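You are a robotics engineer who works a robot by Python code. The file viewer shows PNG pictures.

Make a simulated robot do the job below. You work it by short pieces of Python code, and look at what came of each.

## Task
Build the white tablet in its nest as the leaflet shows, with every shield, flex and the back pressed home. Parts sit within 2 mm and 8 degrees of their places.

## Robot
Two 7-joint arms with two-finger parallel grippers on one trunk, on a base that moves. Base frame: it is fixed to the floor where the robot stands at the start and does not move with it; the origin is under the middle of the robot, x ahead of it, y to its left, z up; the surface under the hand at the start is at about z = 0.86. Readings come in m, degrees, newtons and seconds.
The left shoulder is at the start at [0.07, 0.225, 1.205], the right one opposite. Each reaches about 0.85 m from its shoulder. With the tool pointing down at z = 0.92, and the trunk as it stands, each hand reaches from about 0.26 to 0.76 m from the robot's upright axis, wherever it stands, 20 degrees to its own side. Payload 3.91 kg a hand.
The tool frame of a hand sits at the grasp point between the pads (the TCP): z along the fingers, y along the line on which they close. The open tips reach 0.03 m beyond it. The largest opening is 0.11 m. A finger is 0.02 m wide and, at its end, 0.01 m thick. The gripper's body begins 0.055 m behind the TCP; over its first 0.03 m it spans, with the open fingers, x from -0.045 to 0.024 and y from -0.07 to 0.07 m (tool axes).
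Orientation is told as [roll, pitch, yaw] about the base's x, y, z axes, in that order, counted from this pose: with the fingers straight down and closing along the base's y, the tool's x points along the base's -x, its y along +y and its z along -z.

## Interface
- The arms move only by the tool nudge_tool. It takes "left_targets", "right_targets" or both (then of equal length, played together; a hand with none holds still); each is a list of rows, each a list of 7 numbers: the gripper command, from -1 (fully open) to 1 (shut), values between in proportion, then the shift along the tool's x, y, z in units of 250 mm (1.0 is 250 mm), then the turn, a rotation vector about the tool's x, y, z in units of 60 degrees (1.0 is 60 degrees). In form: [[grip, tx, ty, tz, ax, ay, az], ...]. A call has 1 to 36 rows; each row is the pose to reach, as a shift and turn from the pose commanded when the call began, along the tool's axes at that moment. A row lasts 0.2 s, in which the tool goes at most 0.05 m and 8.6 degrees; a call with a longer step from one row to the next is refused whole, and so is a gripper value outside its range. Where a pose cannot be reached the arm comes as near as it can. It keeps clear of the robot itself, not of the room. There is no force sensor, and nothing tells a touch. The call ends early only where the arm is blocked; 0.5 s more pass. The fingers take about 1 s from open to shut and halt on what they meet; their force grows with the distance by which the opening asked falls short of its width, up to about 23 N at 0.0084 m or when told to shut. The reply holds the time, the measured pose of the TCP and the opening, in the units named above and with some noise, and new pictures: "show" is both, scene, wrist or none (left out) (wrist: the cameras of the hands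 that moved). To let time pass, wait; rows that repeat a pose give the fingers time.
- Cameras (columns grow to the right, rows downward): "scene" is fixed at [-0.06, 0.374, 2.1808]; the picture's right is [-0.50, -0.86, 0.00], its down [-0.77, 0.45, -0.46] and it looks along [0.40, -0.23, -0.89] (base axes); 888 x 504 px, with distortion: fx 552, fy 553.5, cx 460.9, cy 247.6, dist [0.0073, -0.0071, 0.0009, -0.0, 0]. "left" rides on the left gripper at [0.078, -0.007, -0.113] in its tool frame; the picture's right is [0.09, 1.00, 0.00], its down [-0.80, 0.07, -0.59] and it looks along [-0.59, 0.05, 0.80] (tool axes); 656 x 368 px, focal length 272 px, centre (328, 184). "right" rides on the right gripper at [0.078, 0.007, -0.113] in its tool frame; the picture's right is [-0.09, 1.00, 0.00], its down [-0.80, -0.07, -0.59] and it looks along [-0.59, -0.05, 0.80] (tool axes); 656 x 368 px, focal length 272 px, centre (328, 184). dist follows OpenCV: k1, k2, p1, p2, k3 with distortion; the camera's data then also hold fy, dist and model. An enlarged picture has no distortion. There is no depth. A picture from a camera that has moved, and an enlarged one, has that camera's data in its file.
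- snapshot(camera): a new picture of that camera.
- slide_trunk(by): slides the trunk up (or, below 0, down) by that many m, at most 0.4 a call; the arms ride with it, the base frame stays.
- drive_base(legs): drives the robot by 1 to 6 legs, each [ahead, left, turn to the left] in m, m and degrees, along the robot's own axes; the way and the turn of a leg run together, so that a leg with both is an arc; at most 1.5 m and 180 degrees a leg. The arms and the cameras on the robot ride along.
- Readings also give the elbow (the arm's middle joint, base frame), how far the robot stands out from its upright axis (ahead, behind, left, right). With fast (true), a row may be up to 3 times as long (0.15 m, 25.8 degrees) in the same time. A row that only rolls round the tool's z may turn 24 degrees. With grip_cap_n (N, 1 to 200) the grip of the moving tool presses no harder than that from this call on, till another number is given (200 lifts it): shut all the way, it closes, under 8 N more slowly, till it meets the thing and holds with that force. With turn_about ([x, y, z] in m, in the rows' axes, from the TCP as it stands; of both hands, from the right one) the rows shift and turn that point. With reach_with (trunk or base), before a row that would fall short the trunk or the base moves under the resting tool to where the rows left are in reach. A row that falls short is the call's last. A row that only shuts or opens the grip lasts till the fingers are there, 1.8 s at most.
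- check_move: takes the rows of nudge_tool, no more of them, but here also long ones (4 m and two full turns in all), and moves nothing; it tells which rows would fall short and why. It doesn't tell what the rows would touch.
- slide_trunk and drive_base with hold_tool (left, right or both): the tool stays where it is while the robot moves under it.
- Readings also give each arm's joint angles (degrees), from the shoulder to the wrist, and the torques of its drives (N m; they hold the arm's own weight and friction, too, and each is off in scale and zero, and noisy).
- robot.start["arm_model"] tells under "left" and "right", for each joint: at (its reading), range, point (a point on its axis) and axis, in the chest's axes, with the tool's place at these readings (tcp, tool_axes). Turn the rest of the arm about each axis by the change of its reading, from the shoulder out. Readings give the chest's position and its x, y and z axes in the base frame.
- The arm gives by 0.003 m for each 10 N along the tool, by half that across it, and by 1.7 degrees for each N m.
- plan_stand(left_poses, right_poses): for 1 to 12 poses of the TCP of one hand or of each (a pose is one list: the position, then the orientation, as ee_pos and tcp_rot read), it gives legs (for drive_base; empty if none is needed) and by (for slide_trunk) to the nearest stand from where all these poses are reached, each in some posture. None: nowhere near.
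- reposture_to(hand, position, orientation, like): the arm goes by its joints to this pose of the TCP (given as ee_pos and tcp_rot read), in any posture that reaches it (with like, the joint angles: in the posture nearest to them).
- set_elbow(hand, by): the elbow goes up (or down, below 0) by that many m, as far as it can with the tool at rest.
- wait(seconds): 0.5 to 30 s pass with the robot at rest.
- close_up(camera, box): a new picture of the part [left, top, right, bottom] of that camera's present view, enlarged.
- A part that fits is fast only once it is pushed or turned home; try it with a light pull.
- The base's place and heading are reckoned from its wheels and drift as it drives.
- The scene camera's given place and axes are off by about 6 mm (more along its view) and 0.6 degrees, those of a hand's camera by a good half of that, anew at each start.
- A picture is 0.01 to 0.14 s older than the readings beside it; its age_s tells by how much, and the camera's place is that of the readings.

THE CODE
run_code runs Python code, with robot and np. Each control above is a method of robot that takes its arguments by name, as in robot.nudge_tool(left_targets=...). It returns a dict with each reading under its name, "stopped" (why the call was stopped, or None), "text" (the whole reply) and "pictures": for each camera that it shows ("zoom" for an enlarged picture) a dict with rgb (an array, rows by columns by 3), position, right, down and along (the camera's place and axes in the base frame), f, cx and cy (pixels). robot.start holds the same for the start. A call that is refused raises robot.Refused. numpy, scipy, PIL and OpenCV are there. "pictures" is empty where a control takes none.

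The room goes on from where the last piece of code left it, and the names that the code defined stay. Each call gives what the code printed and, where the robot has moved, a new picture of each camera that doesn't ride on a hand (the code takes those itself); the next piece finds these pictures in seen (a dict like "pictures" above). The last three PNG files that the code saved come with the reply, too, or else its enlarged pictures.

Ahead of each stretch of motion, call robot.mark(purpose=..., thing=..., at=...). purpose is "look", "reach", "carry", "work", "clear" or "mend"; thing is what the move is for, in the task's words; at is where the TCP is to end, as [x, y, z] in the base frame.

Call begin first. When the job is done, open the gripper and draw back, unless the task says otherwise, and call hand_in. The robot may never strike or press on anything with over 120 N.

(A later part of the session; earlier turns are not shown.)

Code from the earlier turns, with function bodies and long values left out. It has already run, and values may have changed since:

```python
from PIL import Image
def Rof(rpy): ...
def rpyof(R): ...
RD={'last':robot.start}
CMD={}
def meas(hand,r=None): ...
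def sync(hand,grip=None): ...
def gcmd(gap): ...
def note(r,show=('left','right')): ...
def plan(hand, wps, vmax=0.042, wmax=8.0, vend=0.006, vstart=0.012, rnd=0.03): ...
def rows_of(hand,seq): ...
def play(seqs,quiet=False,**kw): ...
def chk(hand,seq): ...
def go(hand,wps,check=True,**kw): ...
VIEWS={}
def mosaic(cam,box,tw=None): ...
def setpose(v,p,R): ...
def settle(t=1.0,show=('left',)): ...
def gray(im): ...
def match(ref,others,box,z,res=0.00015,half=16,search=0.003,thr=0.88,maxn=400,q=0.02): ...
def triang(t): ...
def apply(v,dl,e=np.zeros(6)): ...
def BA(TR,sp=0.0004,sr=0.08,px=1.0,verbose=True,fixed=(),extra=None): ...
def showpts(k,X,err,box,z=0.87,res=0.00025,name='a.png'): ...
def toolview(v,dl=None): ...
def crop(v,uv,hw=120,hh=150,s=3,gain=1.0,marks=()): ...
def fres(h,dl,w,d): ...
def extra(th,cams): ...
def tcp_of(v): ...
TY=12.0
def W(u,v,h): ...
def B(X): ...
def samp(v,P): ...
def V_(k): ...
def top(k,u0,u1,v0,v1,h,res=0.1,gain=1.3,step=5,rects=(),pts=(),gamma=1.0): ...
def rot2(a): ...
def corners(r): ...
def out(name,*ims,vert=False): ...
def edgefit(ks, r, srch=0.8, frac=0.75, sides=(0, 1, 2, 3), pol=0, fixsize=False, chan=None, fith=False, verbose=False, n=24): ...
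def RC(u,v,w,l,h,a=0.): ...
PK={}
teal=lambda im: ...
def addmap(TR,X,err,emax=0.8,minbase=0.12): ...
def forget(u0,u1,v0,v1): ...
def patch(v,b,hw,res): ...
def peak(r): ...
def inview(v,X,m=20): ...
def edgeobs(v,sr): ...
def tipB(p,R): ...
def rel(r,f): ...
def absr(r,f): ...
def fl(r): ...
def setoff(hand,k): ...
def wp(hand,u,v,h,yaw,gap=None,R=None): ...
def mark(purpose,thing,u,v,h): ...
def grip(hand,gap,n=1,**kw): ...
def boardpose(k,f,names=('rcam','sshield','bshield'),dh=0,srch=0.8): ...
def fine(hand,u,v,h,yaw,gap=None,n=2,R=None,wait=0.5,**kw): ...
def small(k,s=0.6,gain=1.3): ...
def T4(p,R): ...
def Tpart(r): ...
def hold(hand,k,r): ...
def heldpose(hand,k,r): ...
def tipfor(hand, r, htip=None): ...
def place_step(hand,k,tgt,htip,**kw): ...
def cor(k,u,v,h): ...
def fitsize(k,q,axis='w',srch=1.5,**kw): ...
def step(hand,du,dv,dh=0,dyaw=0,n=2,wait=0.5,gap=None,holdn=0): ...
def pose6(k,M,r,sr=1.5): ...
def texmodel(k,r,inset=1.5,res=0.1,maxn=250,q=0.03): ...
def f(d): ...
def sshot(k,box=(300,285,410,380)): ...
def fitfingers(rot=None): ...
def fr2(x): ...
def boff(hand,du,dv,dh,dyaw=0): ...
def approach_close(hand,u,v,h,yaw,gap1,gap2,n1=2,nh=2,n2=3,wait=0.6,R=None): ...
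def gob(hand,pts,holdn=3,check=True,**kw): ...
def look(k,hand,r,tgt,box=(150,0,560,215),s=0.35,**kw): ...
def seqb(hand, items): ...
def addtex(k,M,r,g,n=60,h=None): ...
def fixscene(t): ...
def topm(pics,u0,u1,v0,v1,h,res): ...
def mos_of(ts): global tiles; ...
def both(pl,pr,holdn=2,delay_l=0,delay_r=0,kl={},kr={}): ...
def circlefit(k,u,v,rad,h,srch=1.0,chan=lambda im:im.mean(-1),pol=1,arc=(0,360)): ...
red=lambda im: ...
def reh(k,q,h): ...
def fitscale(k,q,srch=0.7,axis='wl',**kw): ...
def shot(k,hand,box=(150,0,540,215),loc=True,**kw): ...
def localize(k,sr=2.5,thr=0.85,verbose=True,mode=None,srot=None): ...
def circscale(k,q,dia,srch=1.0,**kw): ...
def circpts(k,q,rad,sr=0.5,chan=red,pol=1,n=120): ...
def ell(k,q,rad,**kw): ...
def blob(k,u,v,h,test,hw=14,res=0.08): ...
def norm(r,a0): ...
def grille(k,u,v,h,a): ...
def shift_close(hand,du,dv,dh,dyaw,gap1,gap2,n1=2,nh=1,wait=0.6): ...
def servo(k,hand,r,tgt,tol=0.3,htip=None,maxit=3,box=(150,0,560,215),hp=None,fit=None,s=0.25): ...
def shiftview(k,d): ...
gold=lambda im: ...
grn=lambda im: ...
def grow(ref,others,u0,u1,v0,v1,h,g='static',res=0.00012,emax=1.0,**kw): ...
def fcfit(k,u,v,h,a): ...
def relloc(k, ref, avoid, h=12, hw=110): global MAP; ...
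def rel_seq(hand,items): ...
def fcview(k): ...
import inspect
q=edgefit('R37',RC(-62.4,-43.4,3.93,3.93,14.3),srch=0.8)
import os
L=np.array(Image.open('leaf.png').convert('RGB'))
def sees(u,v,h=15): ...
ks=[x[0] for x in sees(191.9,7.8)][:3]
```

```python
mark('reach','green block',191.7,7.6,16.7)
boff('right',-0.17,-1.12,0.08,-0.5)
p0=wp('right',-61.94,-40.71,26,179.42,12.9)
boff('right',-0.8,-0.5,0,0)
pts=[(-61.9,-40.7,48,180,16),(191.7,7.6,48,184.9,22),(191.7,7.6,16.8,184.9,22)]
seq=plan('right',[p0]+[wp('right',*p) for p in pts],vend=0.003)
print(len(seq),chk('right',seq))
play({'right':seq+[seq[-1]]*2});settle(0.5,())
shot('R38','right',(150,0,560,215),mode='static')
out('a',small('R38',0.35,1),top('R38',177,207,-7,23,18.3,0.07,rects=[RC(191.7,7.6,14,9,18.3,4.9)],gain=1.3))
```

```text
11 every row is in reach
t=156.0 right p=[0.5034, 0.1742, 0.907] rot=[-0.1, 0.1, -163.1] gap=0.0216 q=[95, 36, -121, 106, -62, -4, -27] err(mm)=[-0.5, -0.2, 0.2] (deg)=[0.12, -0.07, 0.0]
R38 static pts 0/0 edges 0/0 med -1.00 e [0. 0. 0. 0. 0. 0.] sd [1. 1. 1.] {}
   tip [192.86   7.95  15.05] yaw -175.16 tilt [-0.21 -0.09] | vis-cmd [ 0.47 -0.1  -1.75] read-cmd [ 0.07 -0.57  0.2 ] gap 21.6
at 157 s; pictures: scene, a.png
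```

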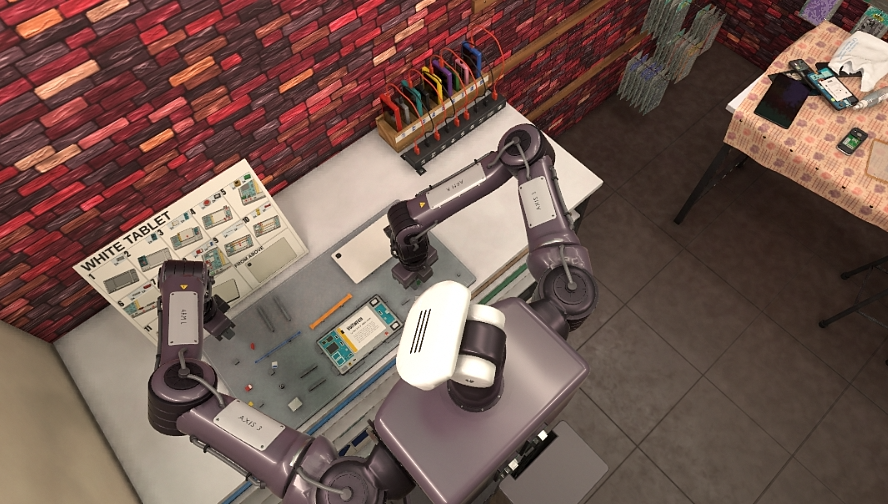

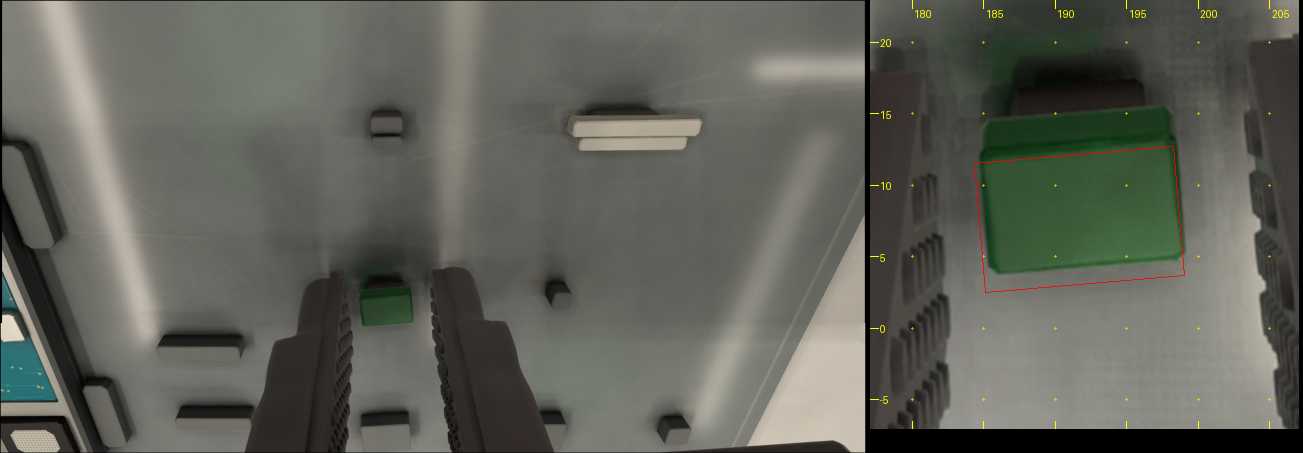

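```python
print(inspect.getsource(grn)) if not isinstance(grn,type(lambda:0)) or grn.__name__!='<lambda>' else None
q=edgefit('R38',RC(191.9,8.9,13.8,9,18.3,4.9),srch=0.9,chan=grn,pol=1,sides=(0,1,3));print(q)
q=fitscale('R38',RC(191.9,8.7,14,9,17.5,4.9),axis='w',sides=(0,1,3),chan=grn,pol=1,srch=1.0,frac=0.6);print(q)
print(tipB(*VIEWS['R38']['tcp']),B(VIEWS['R38']['position']))
out('a',top('R38',182,202,-2,20,q['h'],0.03,rects=[q],gain=2.2,step=2))
```

```text
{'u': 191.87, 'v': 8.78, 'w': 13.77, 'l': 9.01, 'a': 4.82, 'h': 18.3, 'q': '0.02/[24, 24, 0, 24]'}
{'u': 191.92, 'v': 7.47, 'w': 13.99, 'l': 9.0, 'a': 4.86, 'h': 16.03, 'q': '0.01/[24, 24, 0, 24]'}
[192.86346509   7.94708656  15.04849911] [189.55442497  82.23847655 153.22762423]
at 157 s; pictures: a.png
```

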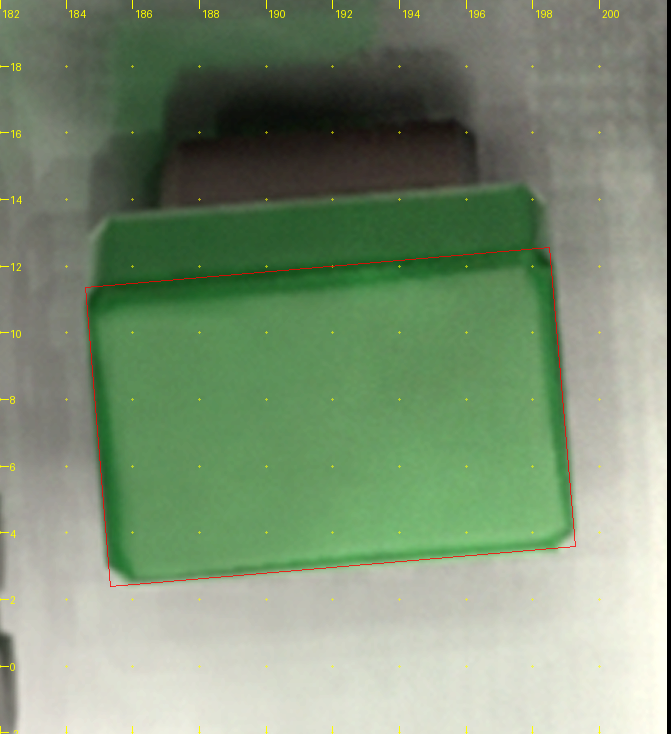

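```python
shift_close('right',-0.9,-0.45,-0.3,0,18,11.3,n1=1,nh=1,wait=0.6)
shot('R39','right',(250,60,420,215),mode='static')
q=fitscale('R39',RC(191.9,7.7,14,9,17,4.9),axis='w',sides=(0,1,3),chan=grn,pol=1,srch=1.2,frac=0.6);print(q)
out('a',small('R39',0.6,1.2),top('R39',182,202,-2,20,q['h'],0.035,rects=[q],gain=2.2,step=2))
```

```text
t=158.1 right p=[0.5021, 0.1741, 0.9076] rot=[-0.1, -0.1, -163.1] gap=0.0138 q=[95, 36, -121, 106, -62, -4, -27] err(mm)=[-1.2, -1.1, 1.1] (deg)=[0.07, 0.12, -0.0]
R39 static pts 0/0 edges 0/0 med -1.00 e [0. 0. 0. 0. 0. 0.] sd [1. 1. 1.] {}
   tip [190.82   6.4   14.94] yaw -175.31 tilt [-0.24 -0.08] | vis-cmd [-0.66 -1.2  -1.56] read-cmd [ 0.8  -1.42  1.1 ] gap 13.8
{'u': 190.78, 'v': 6.22, 'w': 13.99, 'l': 9.0, 'a': 6.25, 'h': 16.02, 'q': '0.03/[24, 22, 0, 24]'}
at 158 s; pictures: scene, a.png
```

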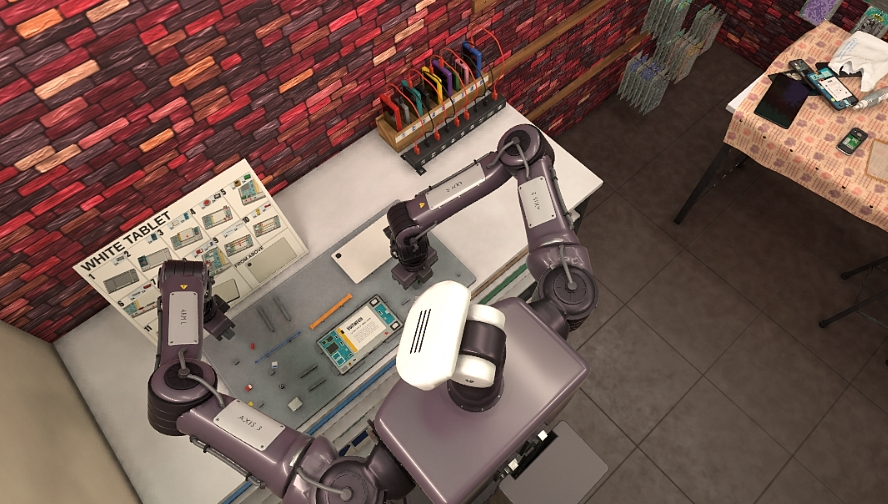

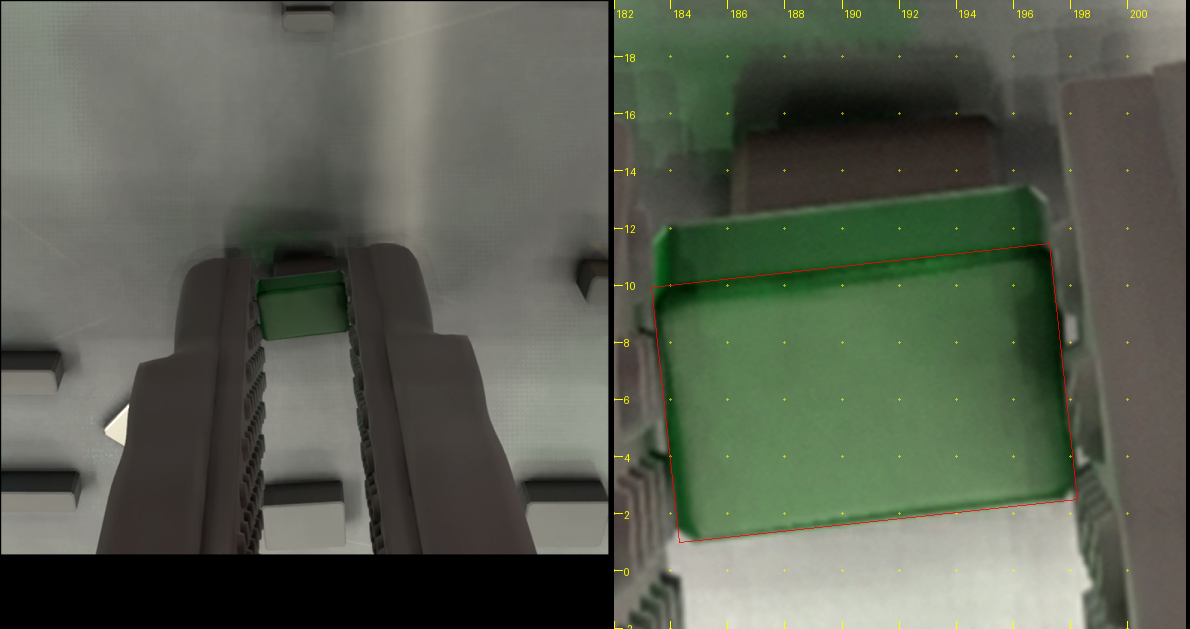

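```python
GR=q;hold('right','R39',GR)
tg=dict(PK['green']);u,v,h,R=tipfor('right',tg,19.3);yaw=(rpyof(R)[2]-TY)%360;print(u,v,yaw)
mark('carry','green block',u,v,17.7)
c=CMD['right'];p0=(c['p']+[0,0,0.012],c['R'],None)
boff('right',-0.6,-1.2,-0.2,-0.3)
pts=[(185,5,45,yaw+2),(u,v,45,yaw),(u,v,19.5,yaw)]
seq=plan('right',[p0]+[wp('right',*p) for p in pts],vend=0.003,vstart=0.008);print(len(seq),chk('right',seq))
play({'right':seq+[seq[-1]]*2});settle(0.5,())
hp=look('R40','right',GR,tg,box=(170,0,560,215))
def grview(k,hp):
    out('a',small(k,0.3,1),top(k,-92,-64,-56,-30,12.15,0.045,rects=[PK['green'],dict(hp,col=(0,255,255,200))],gain=1.8,step=2))
grview('R40',hp)
print(fitscale('R40',dict(hp),axis='w',sides=(0,1,3),chan=grn,pol=1,srch=0.7,frac=0.6))
```

```text
in tool [-0.18 -0.06 28.92]
-78.53758721184559 -43.14408857838963 178.30270691560304
12 every row is in reach
t=161.5 right p=[0.3978, 0.4289, 0.9102] rot=[-0.3, 0.1, -169.0] gap=0.0138 q=[86, -10, -111, 81, -69, -1, 2] err(mm)=[-1.0, 0.4, 0.5] (deg)=[0.31, -0.04, 0.4]
R40 frame pts 145/153 edges 42/45 med 0.34 e [-0.57 -1.65 -0.32  0.05  0.03 -0.03] sd [0.08 0.05 0.1 ] {'board': [-0.1, -0.52], 'batt': [0.68, -0.45]}
   tip [-78.57 -42.26  20.09] yaw 178.92 tilt [-0.28 -0.02] | vis-cmd [-0.49 -0.31  0.39] read-cmd [-0.6  -0.96  0.6 ] gap 13.8
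   part (-78.63, -42.44) h 21.17  ERR du -0.03 dv 0.88 da 0.62 tilt [0.03, -0.06]
{'u': -78.64, 'v': -42.72, 'w': 13.98, 'l': 9.0, 'a': 0.84, 'h': 20.68, 'q': '0.04/[24, 20, 0, 24]', 'tilt': [0.03, -0.06]}
at 162 s; pictures: scene, a.png
```

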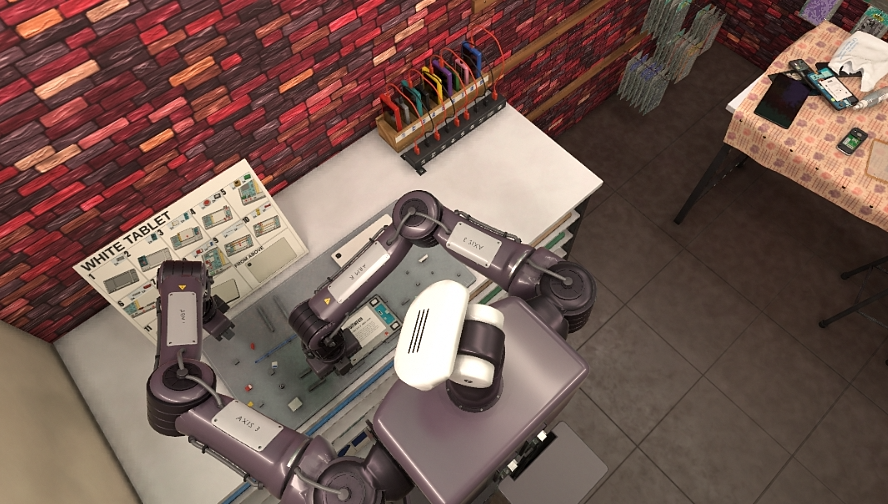

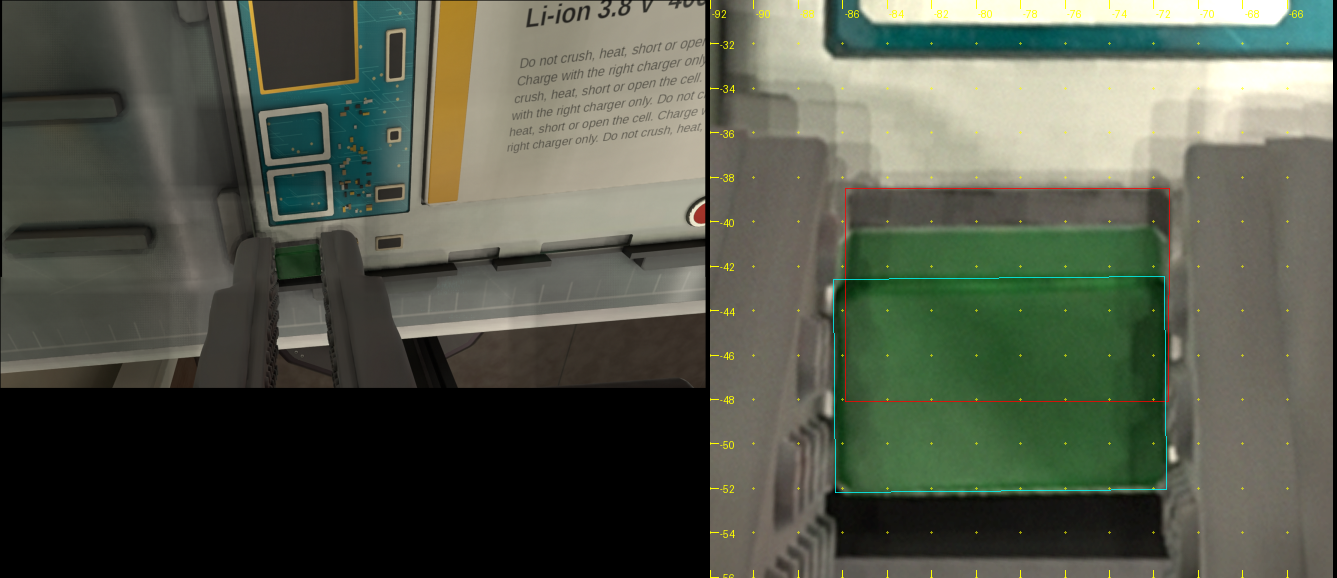

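```python
step('right',0.03,-0.92,-2.45,-0.7,n=1)
hp=look('R41','right',GR,tg,box=(170,0,560,215));grview('R41',hp)
print(fitscale('R41',dict(hp),axis='w',sides=(0,1,3),chan=grn,pol=1,srch=0.7,frac=0.6))
```

```text
t=162.6 right p=[0.3967, 0.4299, 0.9087] rot=[-0.2, 0.0, -170.1] gap=0.0138 q=[86, -10, -111, 80, -69, -1, 3] err(mm)=[-1.2, 1.6, 1.4] (deg)=[0.2, 0.03, -0.0]
extra time 0.4
R41 frame pts 132/140 edges 39/43 med 0.34 e [ 0.67  0.46  0.54  0.03  0.02 -0.07] sd [0.08 0.05 0.1 ] {'board': [-0.08, -0.53], 'batt': [0.68, -0.47]}
   tip [-79.63 -43.33  17.77] yaw 177.92 tilt [-0.26 -0.09] | vis-cmd [-1.59 -0.42  0.52] read-cmd [-1.68 -0.64  1.55] gap 13.8
   part (-79.70, -43.50) h 18.85  ERR du -1.10 dv -0.18 da -0.38 tilt [0.02, 0.01]
{'u': -79.71, 'v': -43.79, 'w': 13.98, 'l': 9.0, 'a': -0.32, 'h': 18.36, 'q': '0.04/[24, 19, 0, 24]', 'tilt': [0.02, 0.01]}
at 163 s; pictures: scene, a.png
```

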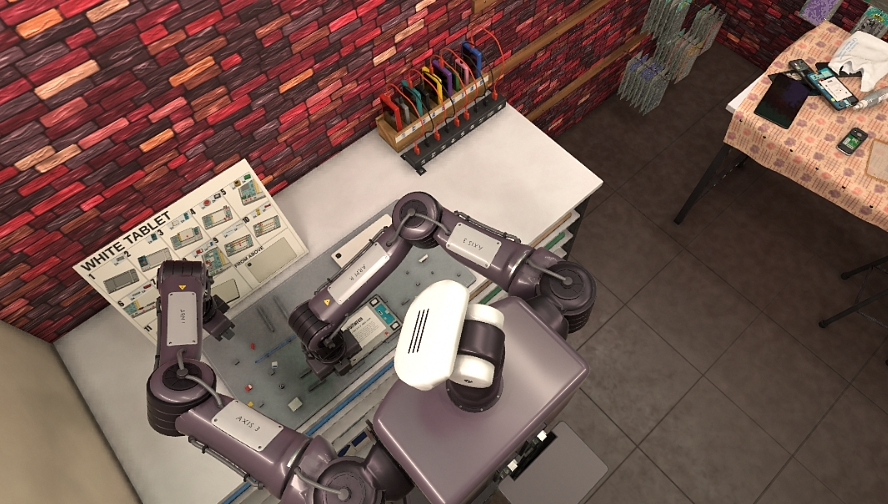

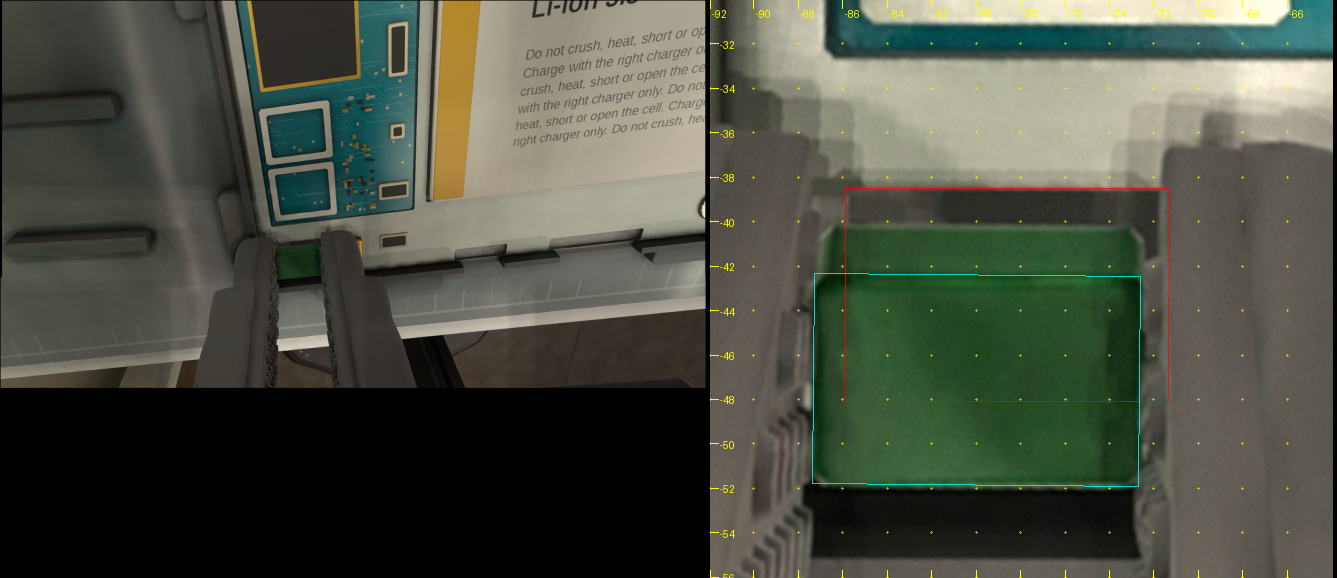

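```python
step('right',1.05,0.15,0,0,n=1)
hp=look('R42','right',GR,tg,box=(170,0,560,215));grview('R42',hp)
```

```text
t=163.6 right p=[0.3976, 0.4289, 0.9079] rot=[-0.2, 0.0, -170.2] gap=0.0138 q=[86, -10, -111, 81, -69, -1, 3] err(mm)=[-0.6, 1.6, 0.7] (deg)=[0.2, 0.03, -0.1]
extra time 0.3
R42 frame pts 137/144 edges 41/44 med 0.34 e [ 0.99 -0.97  0.84  0.03  0.02 -0.01] sd [0.08 0.05 0.09] {'board': [-0.09, -0.52], 'batt': [0.68, -0.47]}
   tip [-77.84 -43.35  17.05] yaw 177.90 tilt [-0.25 -0.07] | vis-cmd [-0.85 -0.6  -0.2 ] read-cmd [-1.92 -0.35  0.75] gap 13.8
   part (-77.91, -43.53) h 18.13  ERR du 0.69 dv -0.21 da -0.40 tilt [0.01, -0.01]
at 164 s; pictures: scene, a.png
```

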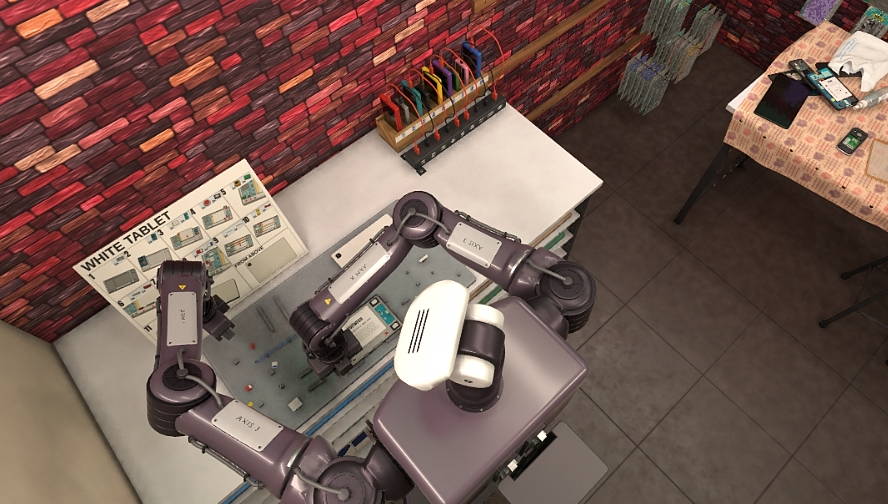

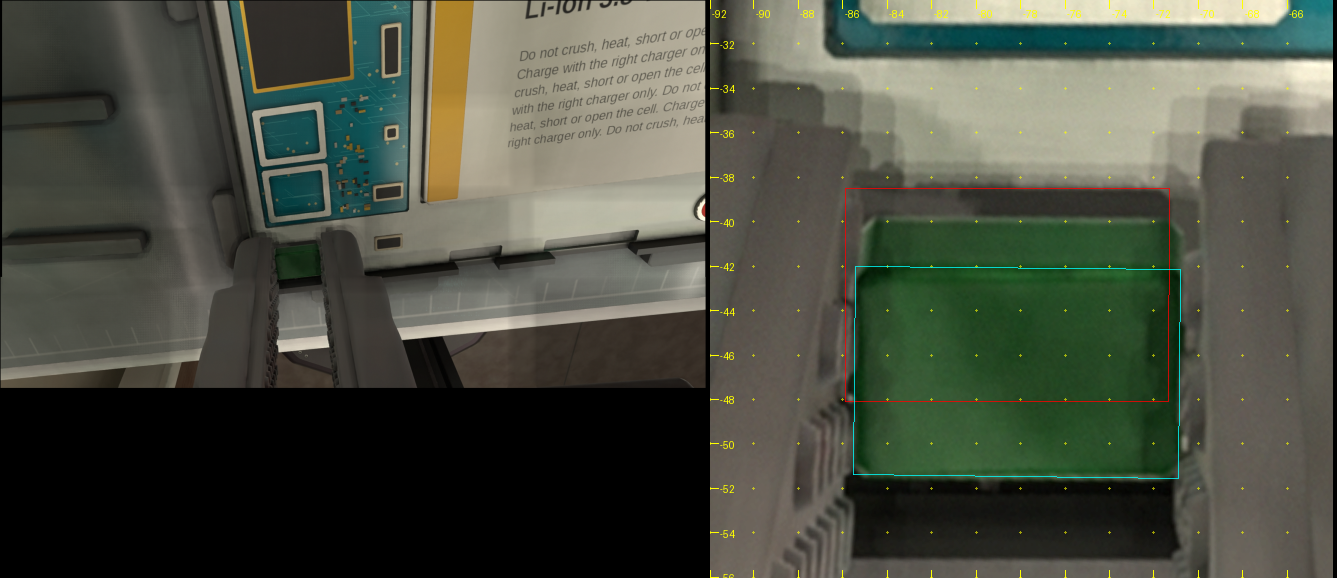

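```python
step('right',-0.55,0.1,0.3,0,n=1)
hp=look('R43','right',GR,tg,box=(170,0,560,215));grview('R43',hp)
```

```text
t=164.5 right p=[0.3964, 0.4282, 0.9088] rot=[-0.2, 0.0, -170.1] gap=0.0138 q=[86, -10, -111, 81, -69, -1, 3] err(mm)=[-1.8, 0.3, 1.3] (deg)=[0.2, 0.03, -0.0]
extra time 0.2
R43 frame pts 129/136 edges 41/44 med 0.35 e [ 0.97 -1.81 -0.77  0.04  0.02 -0.05] sd [0.07 0.05 0.09] {'board': [-0.09, -0.52], 'batt': [0.69, -0.47]}
   tip [-78.86 -43.74  17.23] yaw 177.92 tilt [-0.23 -0.07] | vis-cmd [-1.33 -1.09 -0.32] read-cmd [-0.62 -1.73  1.15] gap 13.8
   part (-78.92, -43.91) h 18.32  ERR du -0.32 dv -0.59 da -0.38 tilt [-0.01, -0.01]
at 165 s; pictures: scene, a.png
```

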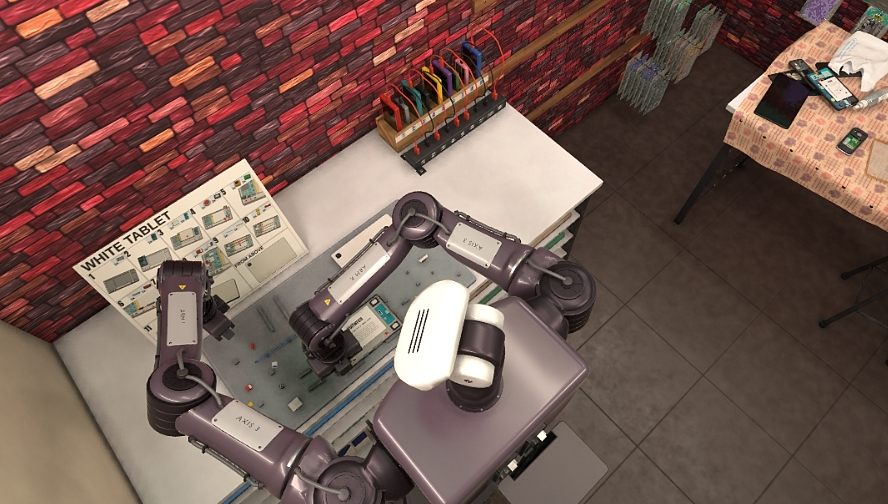

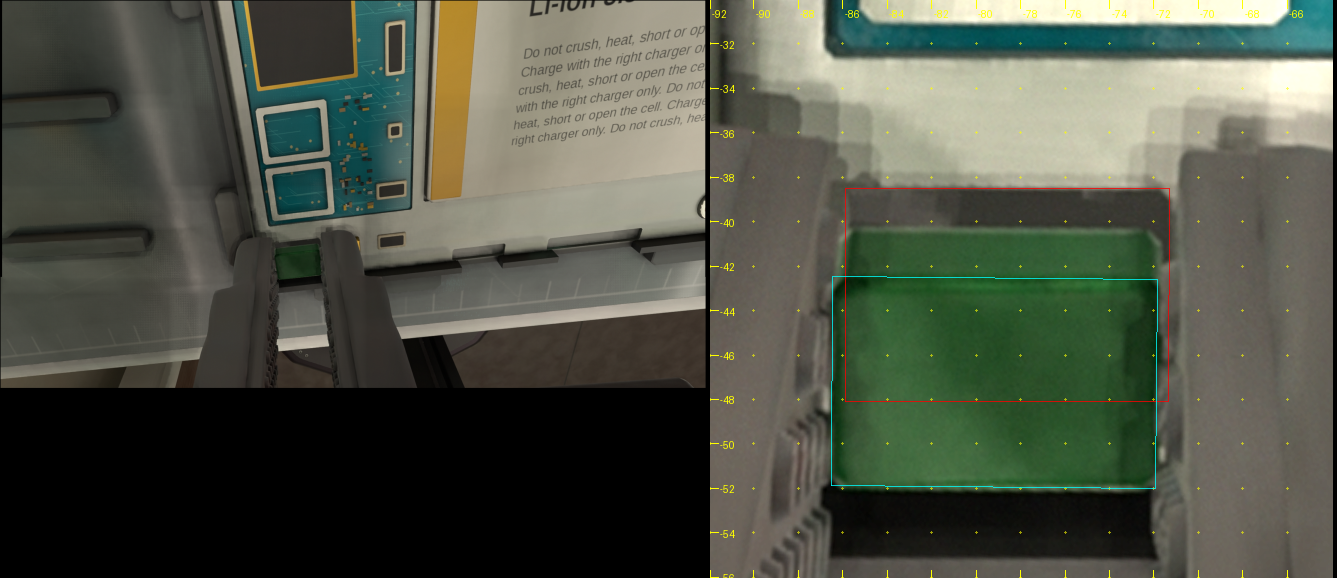

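```python
prev=None
for k,v in VIEWS.items():
    if k[0] in 'LR' and 'cp' in v and 'tcp' in v:
        t=tipB(*v['tcp'])
        if abs(t[0])<115 and abs(t[1])<65:
            e=B(v['tcp'][0])-B(v['cp']);c=B(v['cp'])
            print(k,'tip',t.round(2),'vis-cmd',e.round(2),'dcmd',None if prev is None else (c-prev[0]).round(2),'de',None if prev is None else (e-prev[1]).round(2),'gap %.1f'%(v['gap']*1000))
            prev=(c,e)
r=RD['last'];print({k:v for k,v in r.items() if k not in('pictures','text')})
out('a',np.zeros((8,8,3),np.uint8))
```

```text
L7 tip [-65.69  10.8   19.91] vis-cmd [-0.6   0.96  1.06] dcmd None de None gap 43.5
L8 tip [-65.05   9.58  17.33] vis-cmd [-1.15  0.28  0.73] dcmd [ 1.22 -0.55 -2.25] de [-0.54 -0.68 -0.33] gap 43.5
L9 tip [-63.63   9.95  17.73] vis-cmd [-0.26  0.02  1.04] dcmd [0.54 0.64 0.09] de [ 0.89 -0.26  0.31] gap 43.5
L10 tip [-63.75  10.17  17.09] vis-cmd [ 0.47 -0.02  0.73] dcmd [-0.86  0.27 -0.33] de [ 0.73 -0.04 -0.31] gap 43.5
L11 tip [-64.8   10.59  17.29] vis-cmd [-0.04  0.42  0.82] dcmd [-0.55  0.    0.1 ] de [-0.52  0.44  0.09] gap 43.5
L12 tip [-64.33  10.66  17.28] vis-cmd [0.47 0.53 0.82] dcmd [0. 0. 0.] de [ 0.51  0.11 -0.  ] gap 48.1
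L15 tip [10.15 11.04 15.24] vis-cmd [0.36 1.47 0.34] dcmd [74.25 -0.25 -1.56] de [-0.1   0.94 -0.48] gap 95.7
L16 tip [ 9.43  8.86 12.9 ] vis-cmd [0.5  0.28 0.34] dcmd [-0.73 -0.98 -2.34] de [ 0.13 -1.19  0.  ] gap 95.7
L17 tip [ 9.27  9.12 12.73] vis-cmd [ 0.36 -0.26  0.77] dcmd [-0.    0.85 -0.6 ] de [-0.14 -0.55  0.43] gap 95.7
L18 tip [ 9.39 12.1  12.77] vis-cmd [0.42 1.75 0.81] dcmd [0.05 0.9  0.  ] de [0.06 2.01 0.04] gap 95.7
L19 tip [ 9.86 10.72 13.17] vis-cmd [0.87 1.45 0.01] dcmd [ 0.05 -1.1   1.2 ] de [ 0.44 -0.3  -0.8 ] gap 95.7
L20 tip [ 9.11  9.87 12.81] vis-cmd [ 0.15  0.6  -0.35] dcmd [0. 0. 0.] de [-0.72 -0.86 -0.36] gap 101.3
R2 tip [111.73  -5.6  129.98] vis-cmd [-0.15 -0.54 -0.02] dcmd [102.91 -14.48 116.84] de [-0.3  -1.14  0.32] gap 84.4
R5 tip [78.95  0.31 14.09] vis-cmd [-0.09 -1.55 -0.41] dcmd [ -33.08    7.01 -115.5 ] de [ 0.06 -1.01 -0.39] gap 55.8
R6 tip [76.37  1.62 13.73] vis-cmd [-0.55 -1.23  0.13] dcmd [-2.1   0.95 -0.9 ] de [-0.46  0.32  0.54] gap 55.8
R7 tip [76.14  1.98 13.08] vis-cmd [-0.79 -0.87 -0.52] dcmd [0. 0. 0.] de [-0.24  0.35 -0.66] gap 61.4
R8 tip [77.47  1.2  17.4 ] vis-cmd [-0.92  0.02  0.1 ] dcmd [ 1.47 -1.71  3.7 ] de [-0.13  0.89  0.62] gap 34.5
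L24 tip [ 75.15 -41.62  18.24] vis-cmd [-1.04 -0.37  0.24] dcmd [ -1.94 -42.31   0.7 ] de [-0.12 -0.39  0.14] gap 15.6
L25 tip [ 76.1  -40.53  17.47] vis-cmd [-0.68  0.05 -0.03] dcmd [ 0.54  0.74 -0.5 ] de [ 0.36  0.42 -0.27] gap 15.7
L26 tip [ 76.27 -39.08  17.41] vis-cmd [-0.4   1.49 -0.09] dcmd [0. 0. 0.] de [ 0.28  1.44 -0.06] gap 20.2
R12 tip [ 49.51 -39.01  15.61] vis-cmd [-0.28  0.41  0.11] dcmd [-27.11   0.94  -2.  ] de [ 0.12 -1.08  0.21] gap 9.2
R13 tip [ 50.13 -40.07  15.49] vis-cmd [0.52 0.34 0.49] dcmd [-0.2 -1.  -0.5] de [ 0.79 -0.07  0.37] gap 9.2
R14 tip [ 49.34 -40.39  15.87] vis-cmd [0.45 0.09 1.27] dcmd [-0.7  -0.05 -0.4 ] de [-0.07 -0.25  0.78] gap 9.2
R15 tip [ 49.19 -40.04  15.19] vis-cmd [0.28 0.46 0.59] dcmd [0. 0. 0.] de [-0.17  0.37 -0.67] gap 14.3
R16 tip [ 48.11 -41.35  22.72] vis-cmd [-1.01 -0.55 -0.68] dcmd [ 0.12 -0.37  8.8 ] de [-1.29 -1.   -1.28] gap 19.4
R19 tip [78.35 44.1  18.99] vis-cmd [1.07 0.75 0.79] dcmd [28.37 84.18 -5.2 ] de [2.08 1.3  1.47] gap 21.6
R20 tip [75.87 42.85 19.  ] vis-cmd [-0.62  0.02  1.5 ] dcmd [-0.85 -0.55 -0.7 ] de [-1.7  -0.73  0.71] gap 21.6
R21 tip [76.64 43.28 18.47] vis-cmd [-0.61  0.12  1.67] dcmd [ 0.8   0.32 -0.7 ] de [0.01 0.1  0.17] gap 21.6
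R22a tip [77.27 43.21 17.68] vis-cmd [-0.67 -0.06  1.15] dcmd [ 0.69  0.19 -0.27] de [-0.06 -0.18 -0.52] gap 21.6
R23 tip [77.2  43.69 18.02] vis-cmd [-0.76  0.41  1.48] dcmd [0. 0. 0.] de [-0.09  0.47  0.34] gap 27.8
R26 tip [-64.33 -43.04  16.73] vis-cmd [-1.61 -1.83  2.43] dcmd [-140.84  -84.44   -2.23] de [-0.85 -2.24  0.95] gap 6.3
R27 tip [-61.61 -40.62  12.74] vis-cmd [-0.26 -1.9  -1.36] dcmd [ 1.4  2.4 -0.2] de [ 1.35 -0.08 -3.79] gap 6.4
R28a tip [-62.6  -40.94  14.04] vis-cmd [-0.29 -1.91 -0.92] dcmd [-0.94 -0.25  0.86] de [-0.03 -0.    0.44] gap 6.4
R29 tip [-62.93 -40.49  14.31] vis-cmd [-0.65 -1.43 -0.65] dcmd [0. 0. 0.] de [-0.37  0.48  0.28] gap 12.9
R30 tip [-62.88 -41.18  24.9 ] vis-cmd [-1.03 -2.45 -0.8 ] dcmd [ 0.46  0.24 10.74] de [-0.38 -1.01 -0.15] gap 16.9
R31 tip [-62.51 -39.58  14.95] vis-cmd [-0.47 -1.26 -0.05] dcmd [ -0.2   0.4 -10.7] de [0.56 1.18 0.76] gap 13.8
R32 tip [-62.58 -39.37  15.89] vis-cmd [-0.39 -0.99  1.94] dcmd [-0.2   0.   -1.05] de [0.08 0.27 1.99] gap 4.1
R33 tip [-63.29 -38.43  18.64] vis-cmd [-0.91 -0.71 -0.31] dcmd [-0.   0.5  5. ] de [-0.51  0.28 -2.25] gap 16.2
R34 tip [-61.57 -38.21  13.52] vis-cmd [-0.51 -0.31 -0.48] dcmd [ 1.2  -0.1  -4.95] de [ 0.39  0.4  -0.17] gap 14.2
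R35 tip [-62.13 -38.47  13.8 ] vis-cmd [-1.05 -0.46 -0.22] dcmd [-0.1   0.    0.02] de [-0.54 -0.15  0.26] gap 6.6
R36 tip [-62.43 -40.39  14.36] vis-cmd [-0.63 -0.83 -0.16] dcmd [-0.56 -1.7   0.5 ] de [ 0.42 -0.37  0.06] gap 6.6
R37 tip [-61.94 -40.71  14.6 ] vis-cmd [-0.17 -1.12  0.08] dcmd [0. 0. 0.] de [ 0.46 -0.29  0.24] gap 12.9
R40 tip [-78.57 -42.26  20.09] vis-cmd [-0.49 -0.31  0.39] dcmd [-16.18  -2.35   5.18] de [-0.32  0.81  0.31] gap 13.8
R41 tip [-79.63 -43.33  17.77] vis-cmd [-1.59 -0.42  0.52] dcmd [ 0.03 -0.92 -2.45] de [-1.1  -0.11  0.12] gap 13.8
R42 tip [-77.84 -43.35  17.05] vis-cmd [-0.85 -0.6  -0.2 ] dcmd [1.05 0.15 0.  ] de [ 0.74 -0.18 -0.72] gap 13.8
R43 tip [-78.86 -43.74  17.23] vis-cmd [-1.33 -1.09 -0.32] dcmd [-0.55  0.1   0.3 ] de [-0.48 -0.49 -0.11] gap 13.8
{'stopped': None, 'clock': 165.0, 'left_ee_pos': [0.601, 0.6339, 0.9515], 'left_tcp_rot': [-0.1, 0.2, -68.0], 'left_finger_gap': 0.0246, 'left_joint angles': [95.2, 24.1, -125.0, 53.8, -65.1, 22.5, 43.0], 'left_joint torques': [29.69, -0.24, 4.99, -5.7, 0.06, 0.04, 0.05], 'left_elbow': [0.3229, 0.6365, 1.3195], 'right_ee_pos': [0.3964, 0.4281, 0.9087], 'right_tcp_rot': [-0.2, 0.0, -170.1], 'right_finger_gap': 0.0138, 'right_joint angles': [86.0, -9.8, -110.8, 80.6, -69.2, -1.0, 3.3], 'right_joint torques': [15.09, -0.68, 7.51, -0.2, -0.07, 0.05, 0.06], 'right_elbow': [0.4322, 0.1602, 1.2751], 'trunk travel left (down, up)': [-0.794, 0.146], 'robot x, y, heading': [0.0495, 0.2401, 12.1], 'stands out': [0.683, 0.265, 0.412, 0.287], 'chest position': [0.0554, 0.2399, 1.3023], 'chest axes': [[0.9773, 0.2117, -0.0049], [-0.2117, 0.9773, -0.0016], [0.0045, 0.0026, 1.0]]}
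at 165 s; pictures: a.png
```

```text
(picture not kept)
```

```python
mark('clear','green block',-78.6,-43.2,17.6)
step('right',0.25,0.45,0.2,0.2,n=1,gap=19.5,wait=0.7)
shot('R44','right',(170,0,560,215))
def grfit(k):
    q=fitscale(k,RC(-78.6,-43.32,14,9,14.6),axis='w',sides=(0,1,3),chan=grn,pol=1,srch=1.2,frac=0.6);print(q)
    out('a',small(k,0.3,1),top(k,-92,-64,-56,-30,12.15,0.045,rects=[PK['green'],dict(q,col=(0,255,255,200))],gain=1.8,step=2));return q
grfit('R44')
```

```text
t=165.7 right p=[0.3968, 0.4286, 0.909] rot=[-0.1, 0.0, -170.1] gap=0.0193 q=[86, -10, -111, 80, -69, -1, 3] err(mm)=[-1.9, 0.9, 1.3] (deg)=[0.1, 0.02, -0.2]
extra time 0.5
R44 frame pts 129/138 edges 42/43 med 0.37 e [-0.07  0.44  0.34  0.06  0.03 -0.15] sd [0.08 0.05 0.1 ] {'board': [-0.1, -0.53], 'batt': [0.72, -0.48]}
   tip [-79.21 -43.35  17.38] yaw 177.95 tilt [-0.1  -0.04] | vis-cmd [-2.   -1.17 -0.37] read-cmd [-1.27 -1.69  1.25] gap 19.3
{'u': -78.33, 'v': -42.34, 'w': 14.0, 'l': 9.0, 'a': -0.92, 'h': 14.4, 'q': '0.02/[24, 24, 0, 24]'}
at 167 s; pictures: scene, a.png
```

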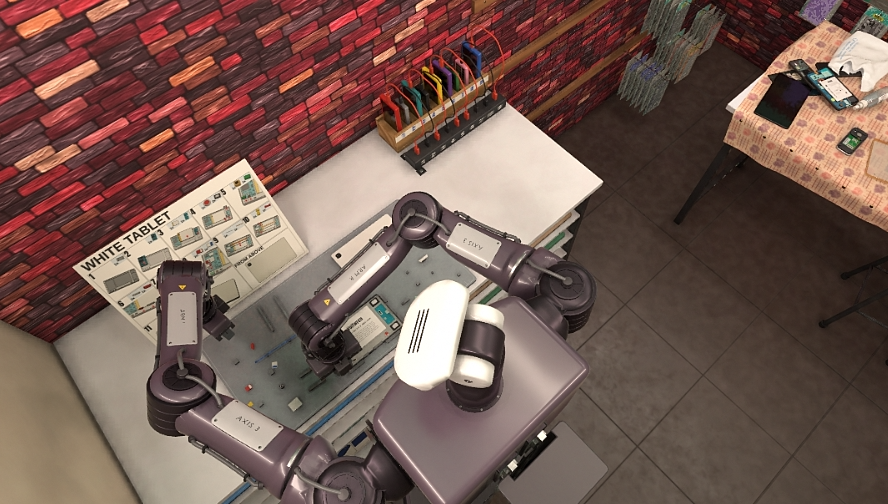

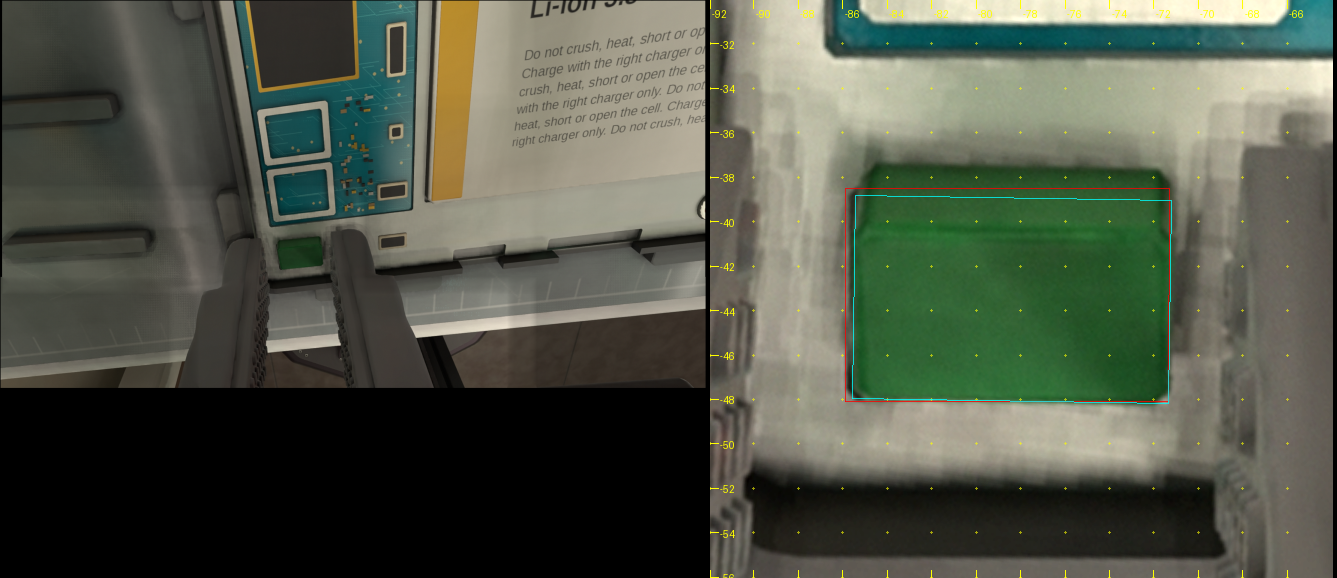

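```python
mark('mend','green block',-77.5,-28.9,13.9)
boff('right',-1.25,-0.8,0,-0.2)
seq=seqb('right',[(-78.5,-42,20.5,179,19.3,1),(-77.5,-27,20.5,180,0,2),(-77.5,-25.3,18,180,0,1),(-77.5,-25.3,14.2,180,0,2)])
play({'right':seq});settle(0.6,())
shot('R45','right',(170,0,560,215))
out('a',small('R45',0.45,1.2))
```

```text
t=168.3 right p=[0.4152, 0.4322, 0.9045] rot=[0.1, -0.3, -167.9] gap=0.0000 q=[86, -10, -112, 76, -68, 1, -2] err(mm)=[-1.0, 1.7, 0.3] (deg)=[-0.16, 0.27, -0.1]
R45 frame pts 207/213 edges 35/35 med 0.28 e [ 0.83 -0.23 -0.44  0.11  0.12  0.03] sd [0.07 0.05 0.07] {'board': [-0.07, -0.57], 'batt': [0.66, -0.52]}
   tip [-77.62 -24.8   14.18] yaw -179.89 tilt [-0.12 -0.4 ] | vis-cmd [-1.31 -0.09 -0.02] read-cmd [-1.92 -0.8   0.3 ] gap 0.0
at 169 s; pictures: scene, a.png
```

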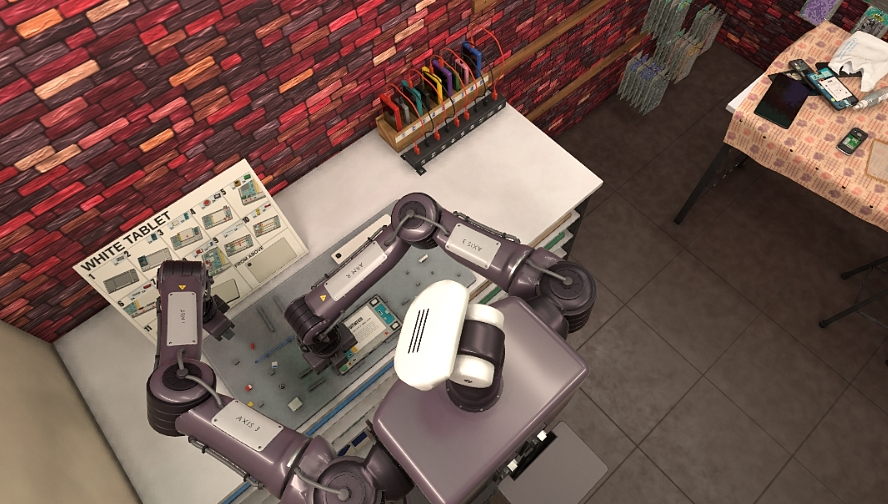

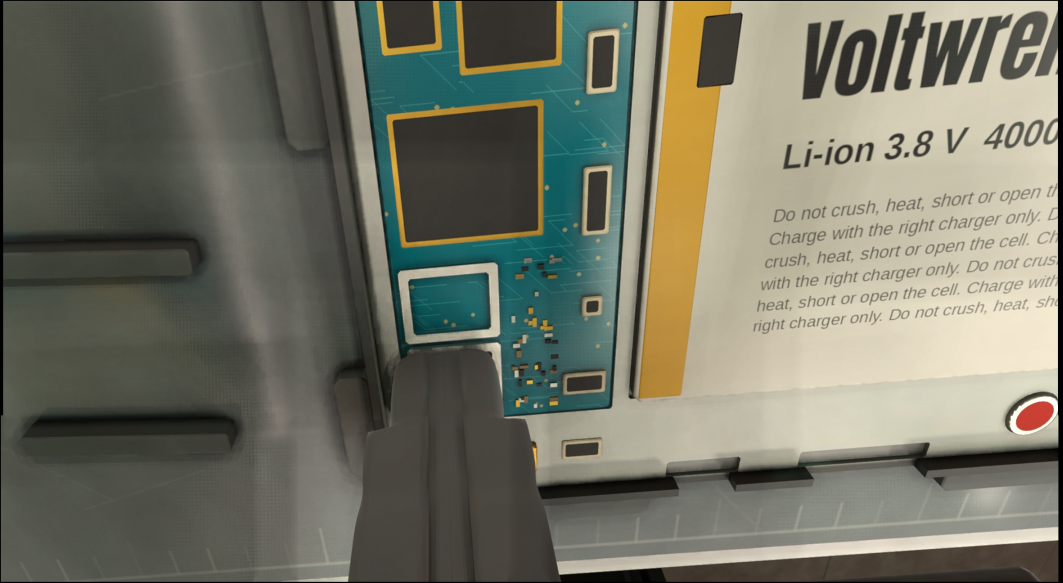

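```python
play({'right':rel_seq('right',[(0,-2.4,-0.2,None),(0,-3.7,-0.2,None),(0,-4.6,-0.2,None)])});
shot('R46','right',(170,0,560,215))
play({'right':rel_seq('right',[(0,1.5,0.3,None),(0,2,6,None),(1,0,14,8),(2,-2,16,24)])});settle(0.6,())
shot('R47','right',(170,0,560,215));grfit('R47')
```

```text
t=169.6 right p=[0.4099, 0.43, 0.9059] rot=[0.1, -0.3, -167.9] gap=0.0000 q=[86, -10, -112, 78, -69, 1, -1] err(mm)=[-1.8, 0.5, 1.9] (deg)=[-0.16, 0.27, -0.1]
R46 frame pts 181/189 edges 35/37 med 0.35 e [ 0.69 -0.1  -1.62  0.11  0.09  0.04] sd [0.08 0.05 0.08] {'board': [-0.09, -0.6], 'batt': [0.69, -0.53]}
   tip [-77.21 -29.68  14.58] yaw -179.87 tilt [-0.01 -0.29] | vis-cmd [-0.95 -0.42  0.58] read-cmd [-0.83 -1.65  1.9 ] gap 0.0
t=176.8 right p=[0.4083, 0.4269, 0.9184] rot=[-0.1, -0.1, -167.7] gap=0.0243 q=[88, -9, -110, 80, -70, 1, 0] err(mm)=[-1.8, -0.3, -1.6] (deg)=[0.08, 0.12, 0.1]
R47 frame pts 183/192 edges 41/43 med 0.29 e [ 0.09 -0.9  -0.28  0.09  0.07  0.01] sd [0.08 0.06 0.09] {'board': [-0.1, -0.55], 'batt': [0.67, -0.49]}
   tip [-75.11 -31.87  28.8 ] yaw -179.82 tilt [-0.13 -0.18] | vis-cmd [-0.79 -0.68 -1.2 ] read-cmd [-0.13 -1.86 -1.6 ] gap 24.3
{'u': -78.92, 'v': -44.29, 'w': 14.0, 'l': 9.0, 'a': 0.15, 'h': 13.61, 'q': '0.01/[24, 24, 0, 24]'}
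at 177 s; pictures: scene, a.png
```

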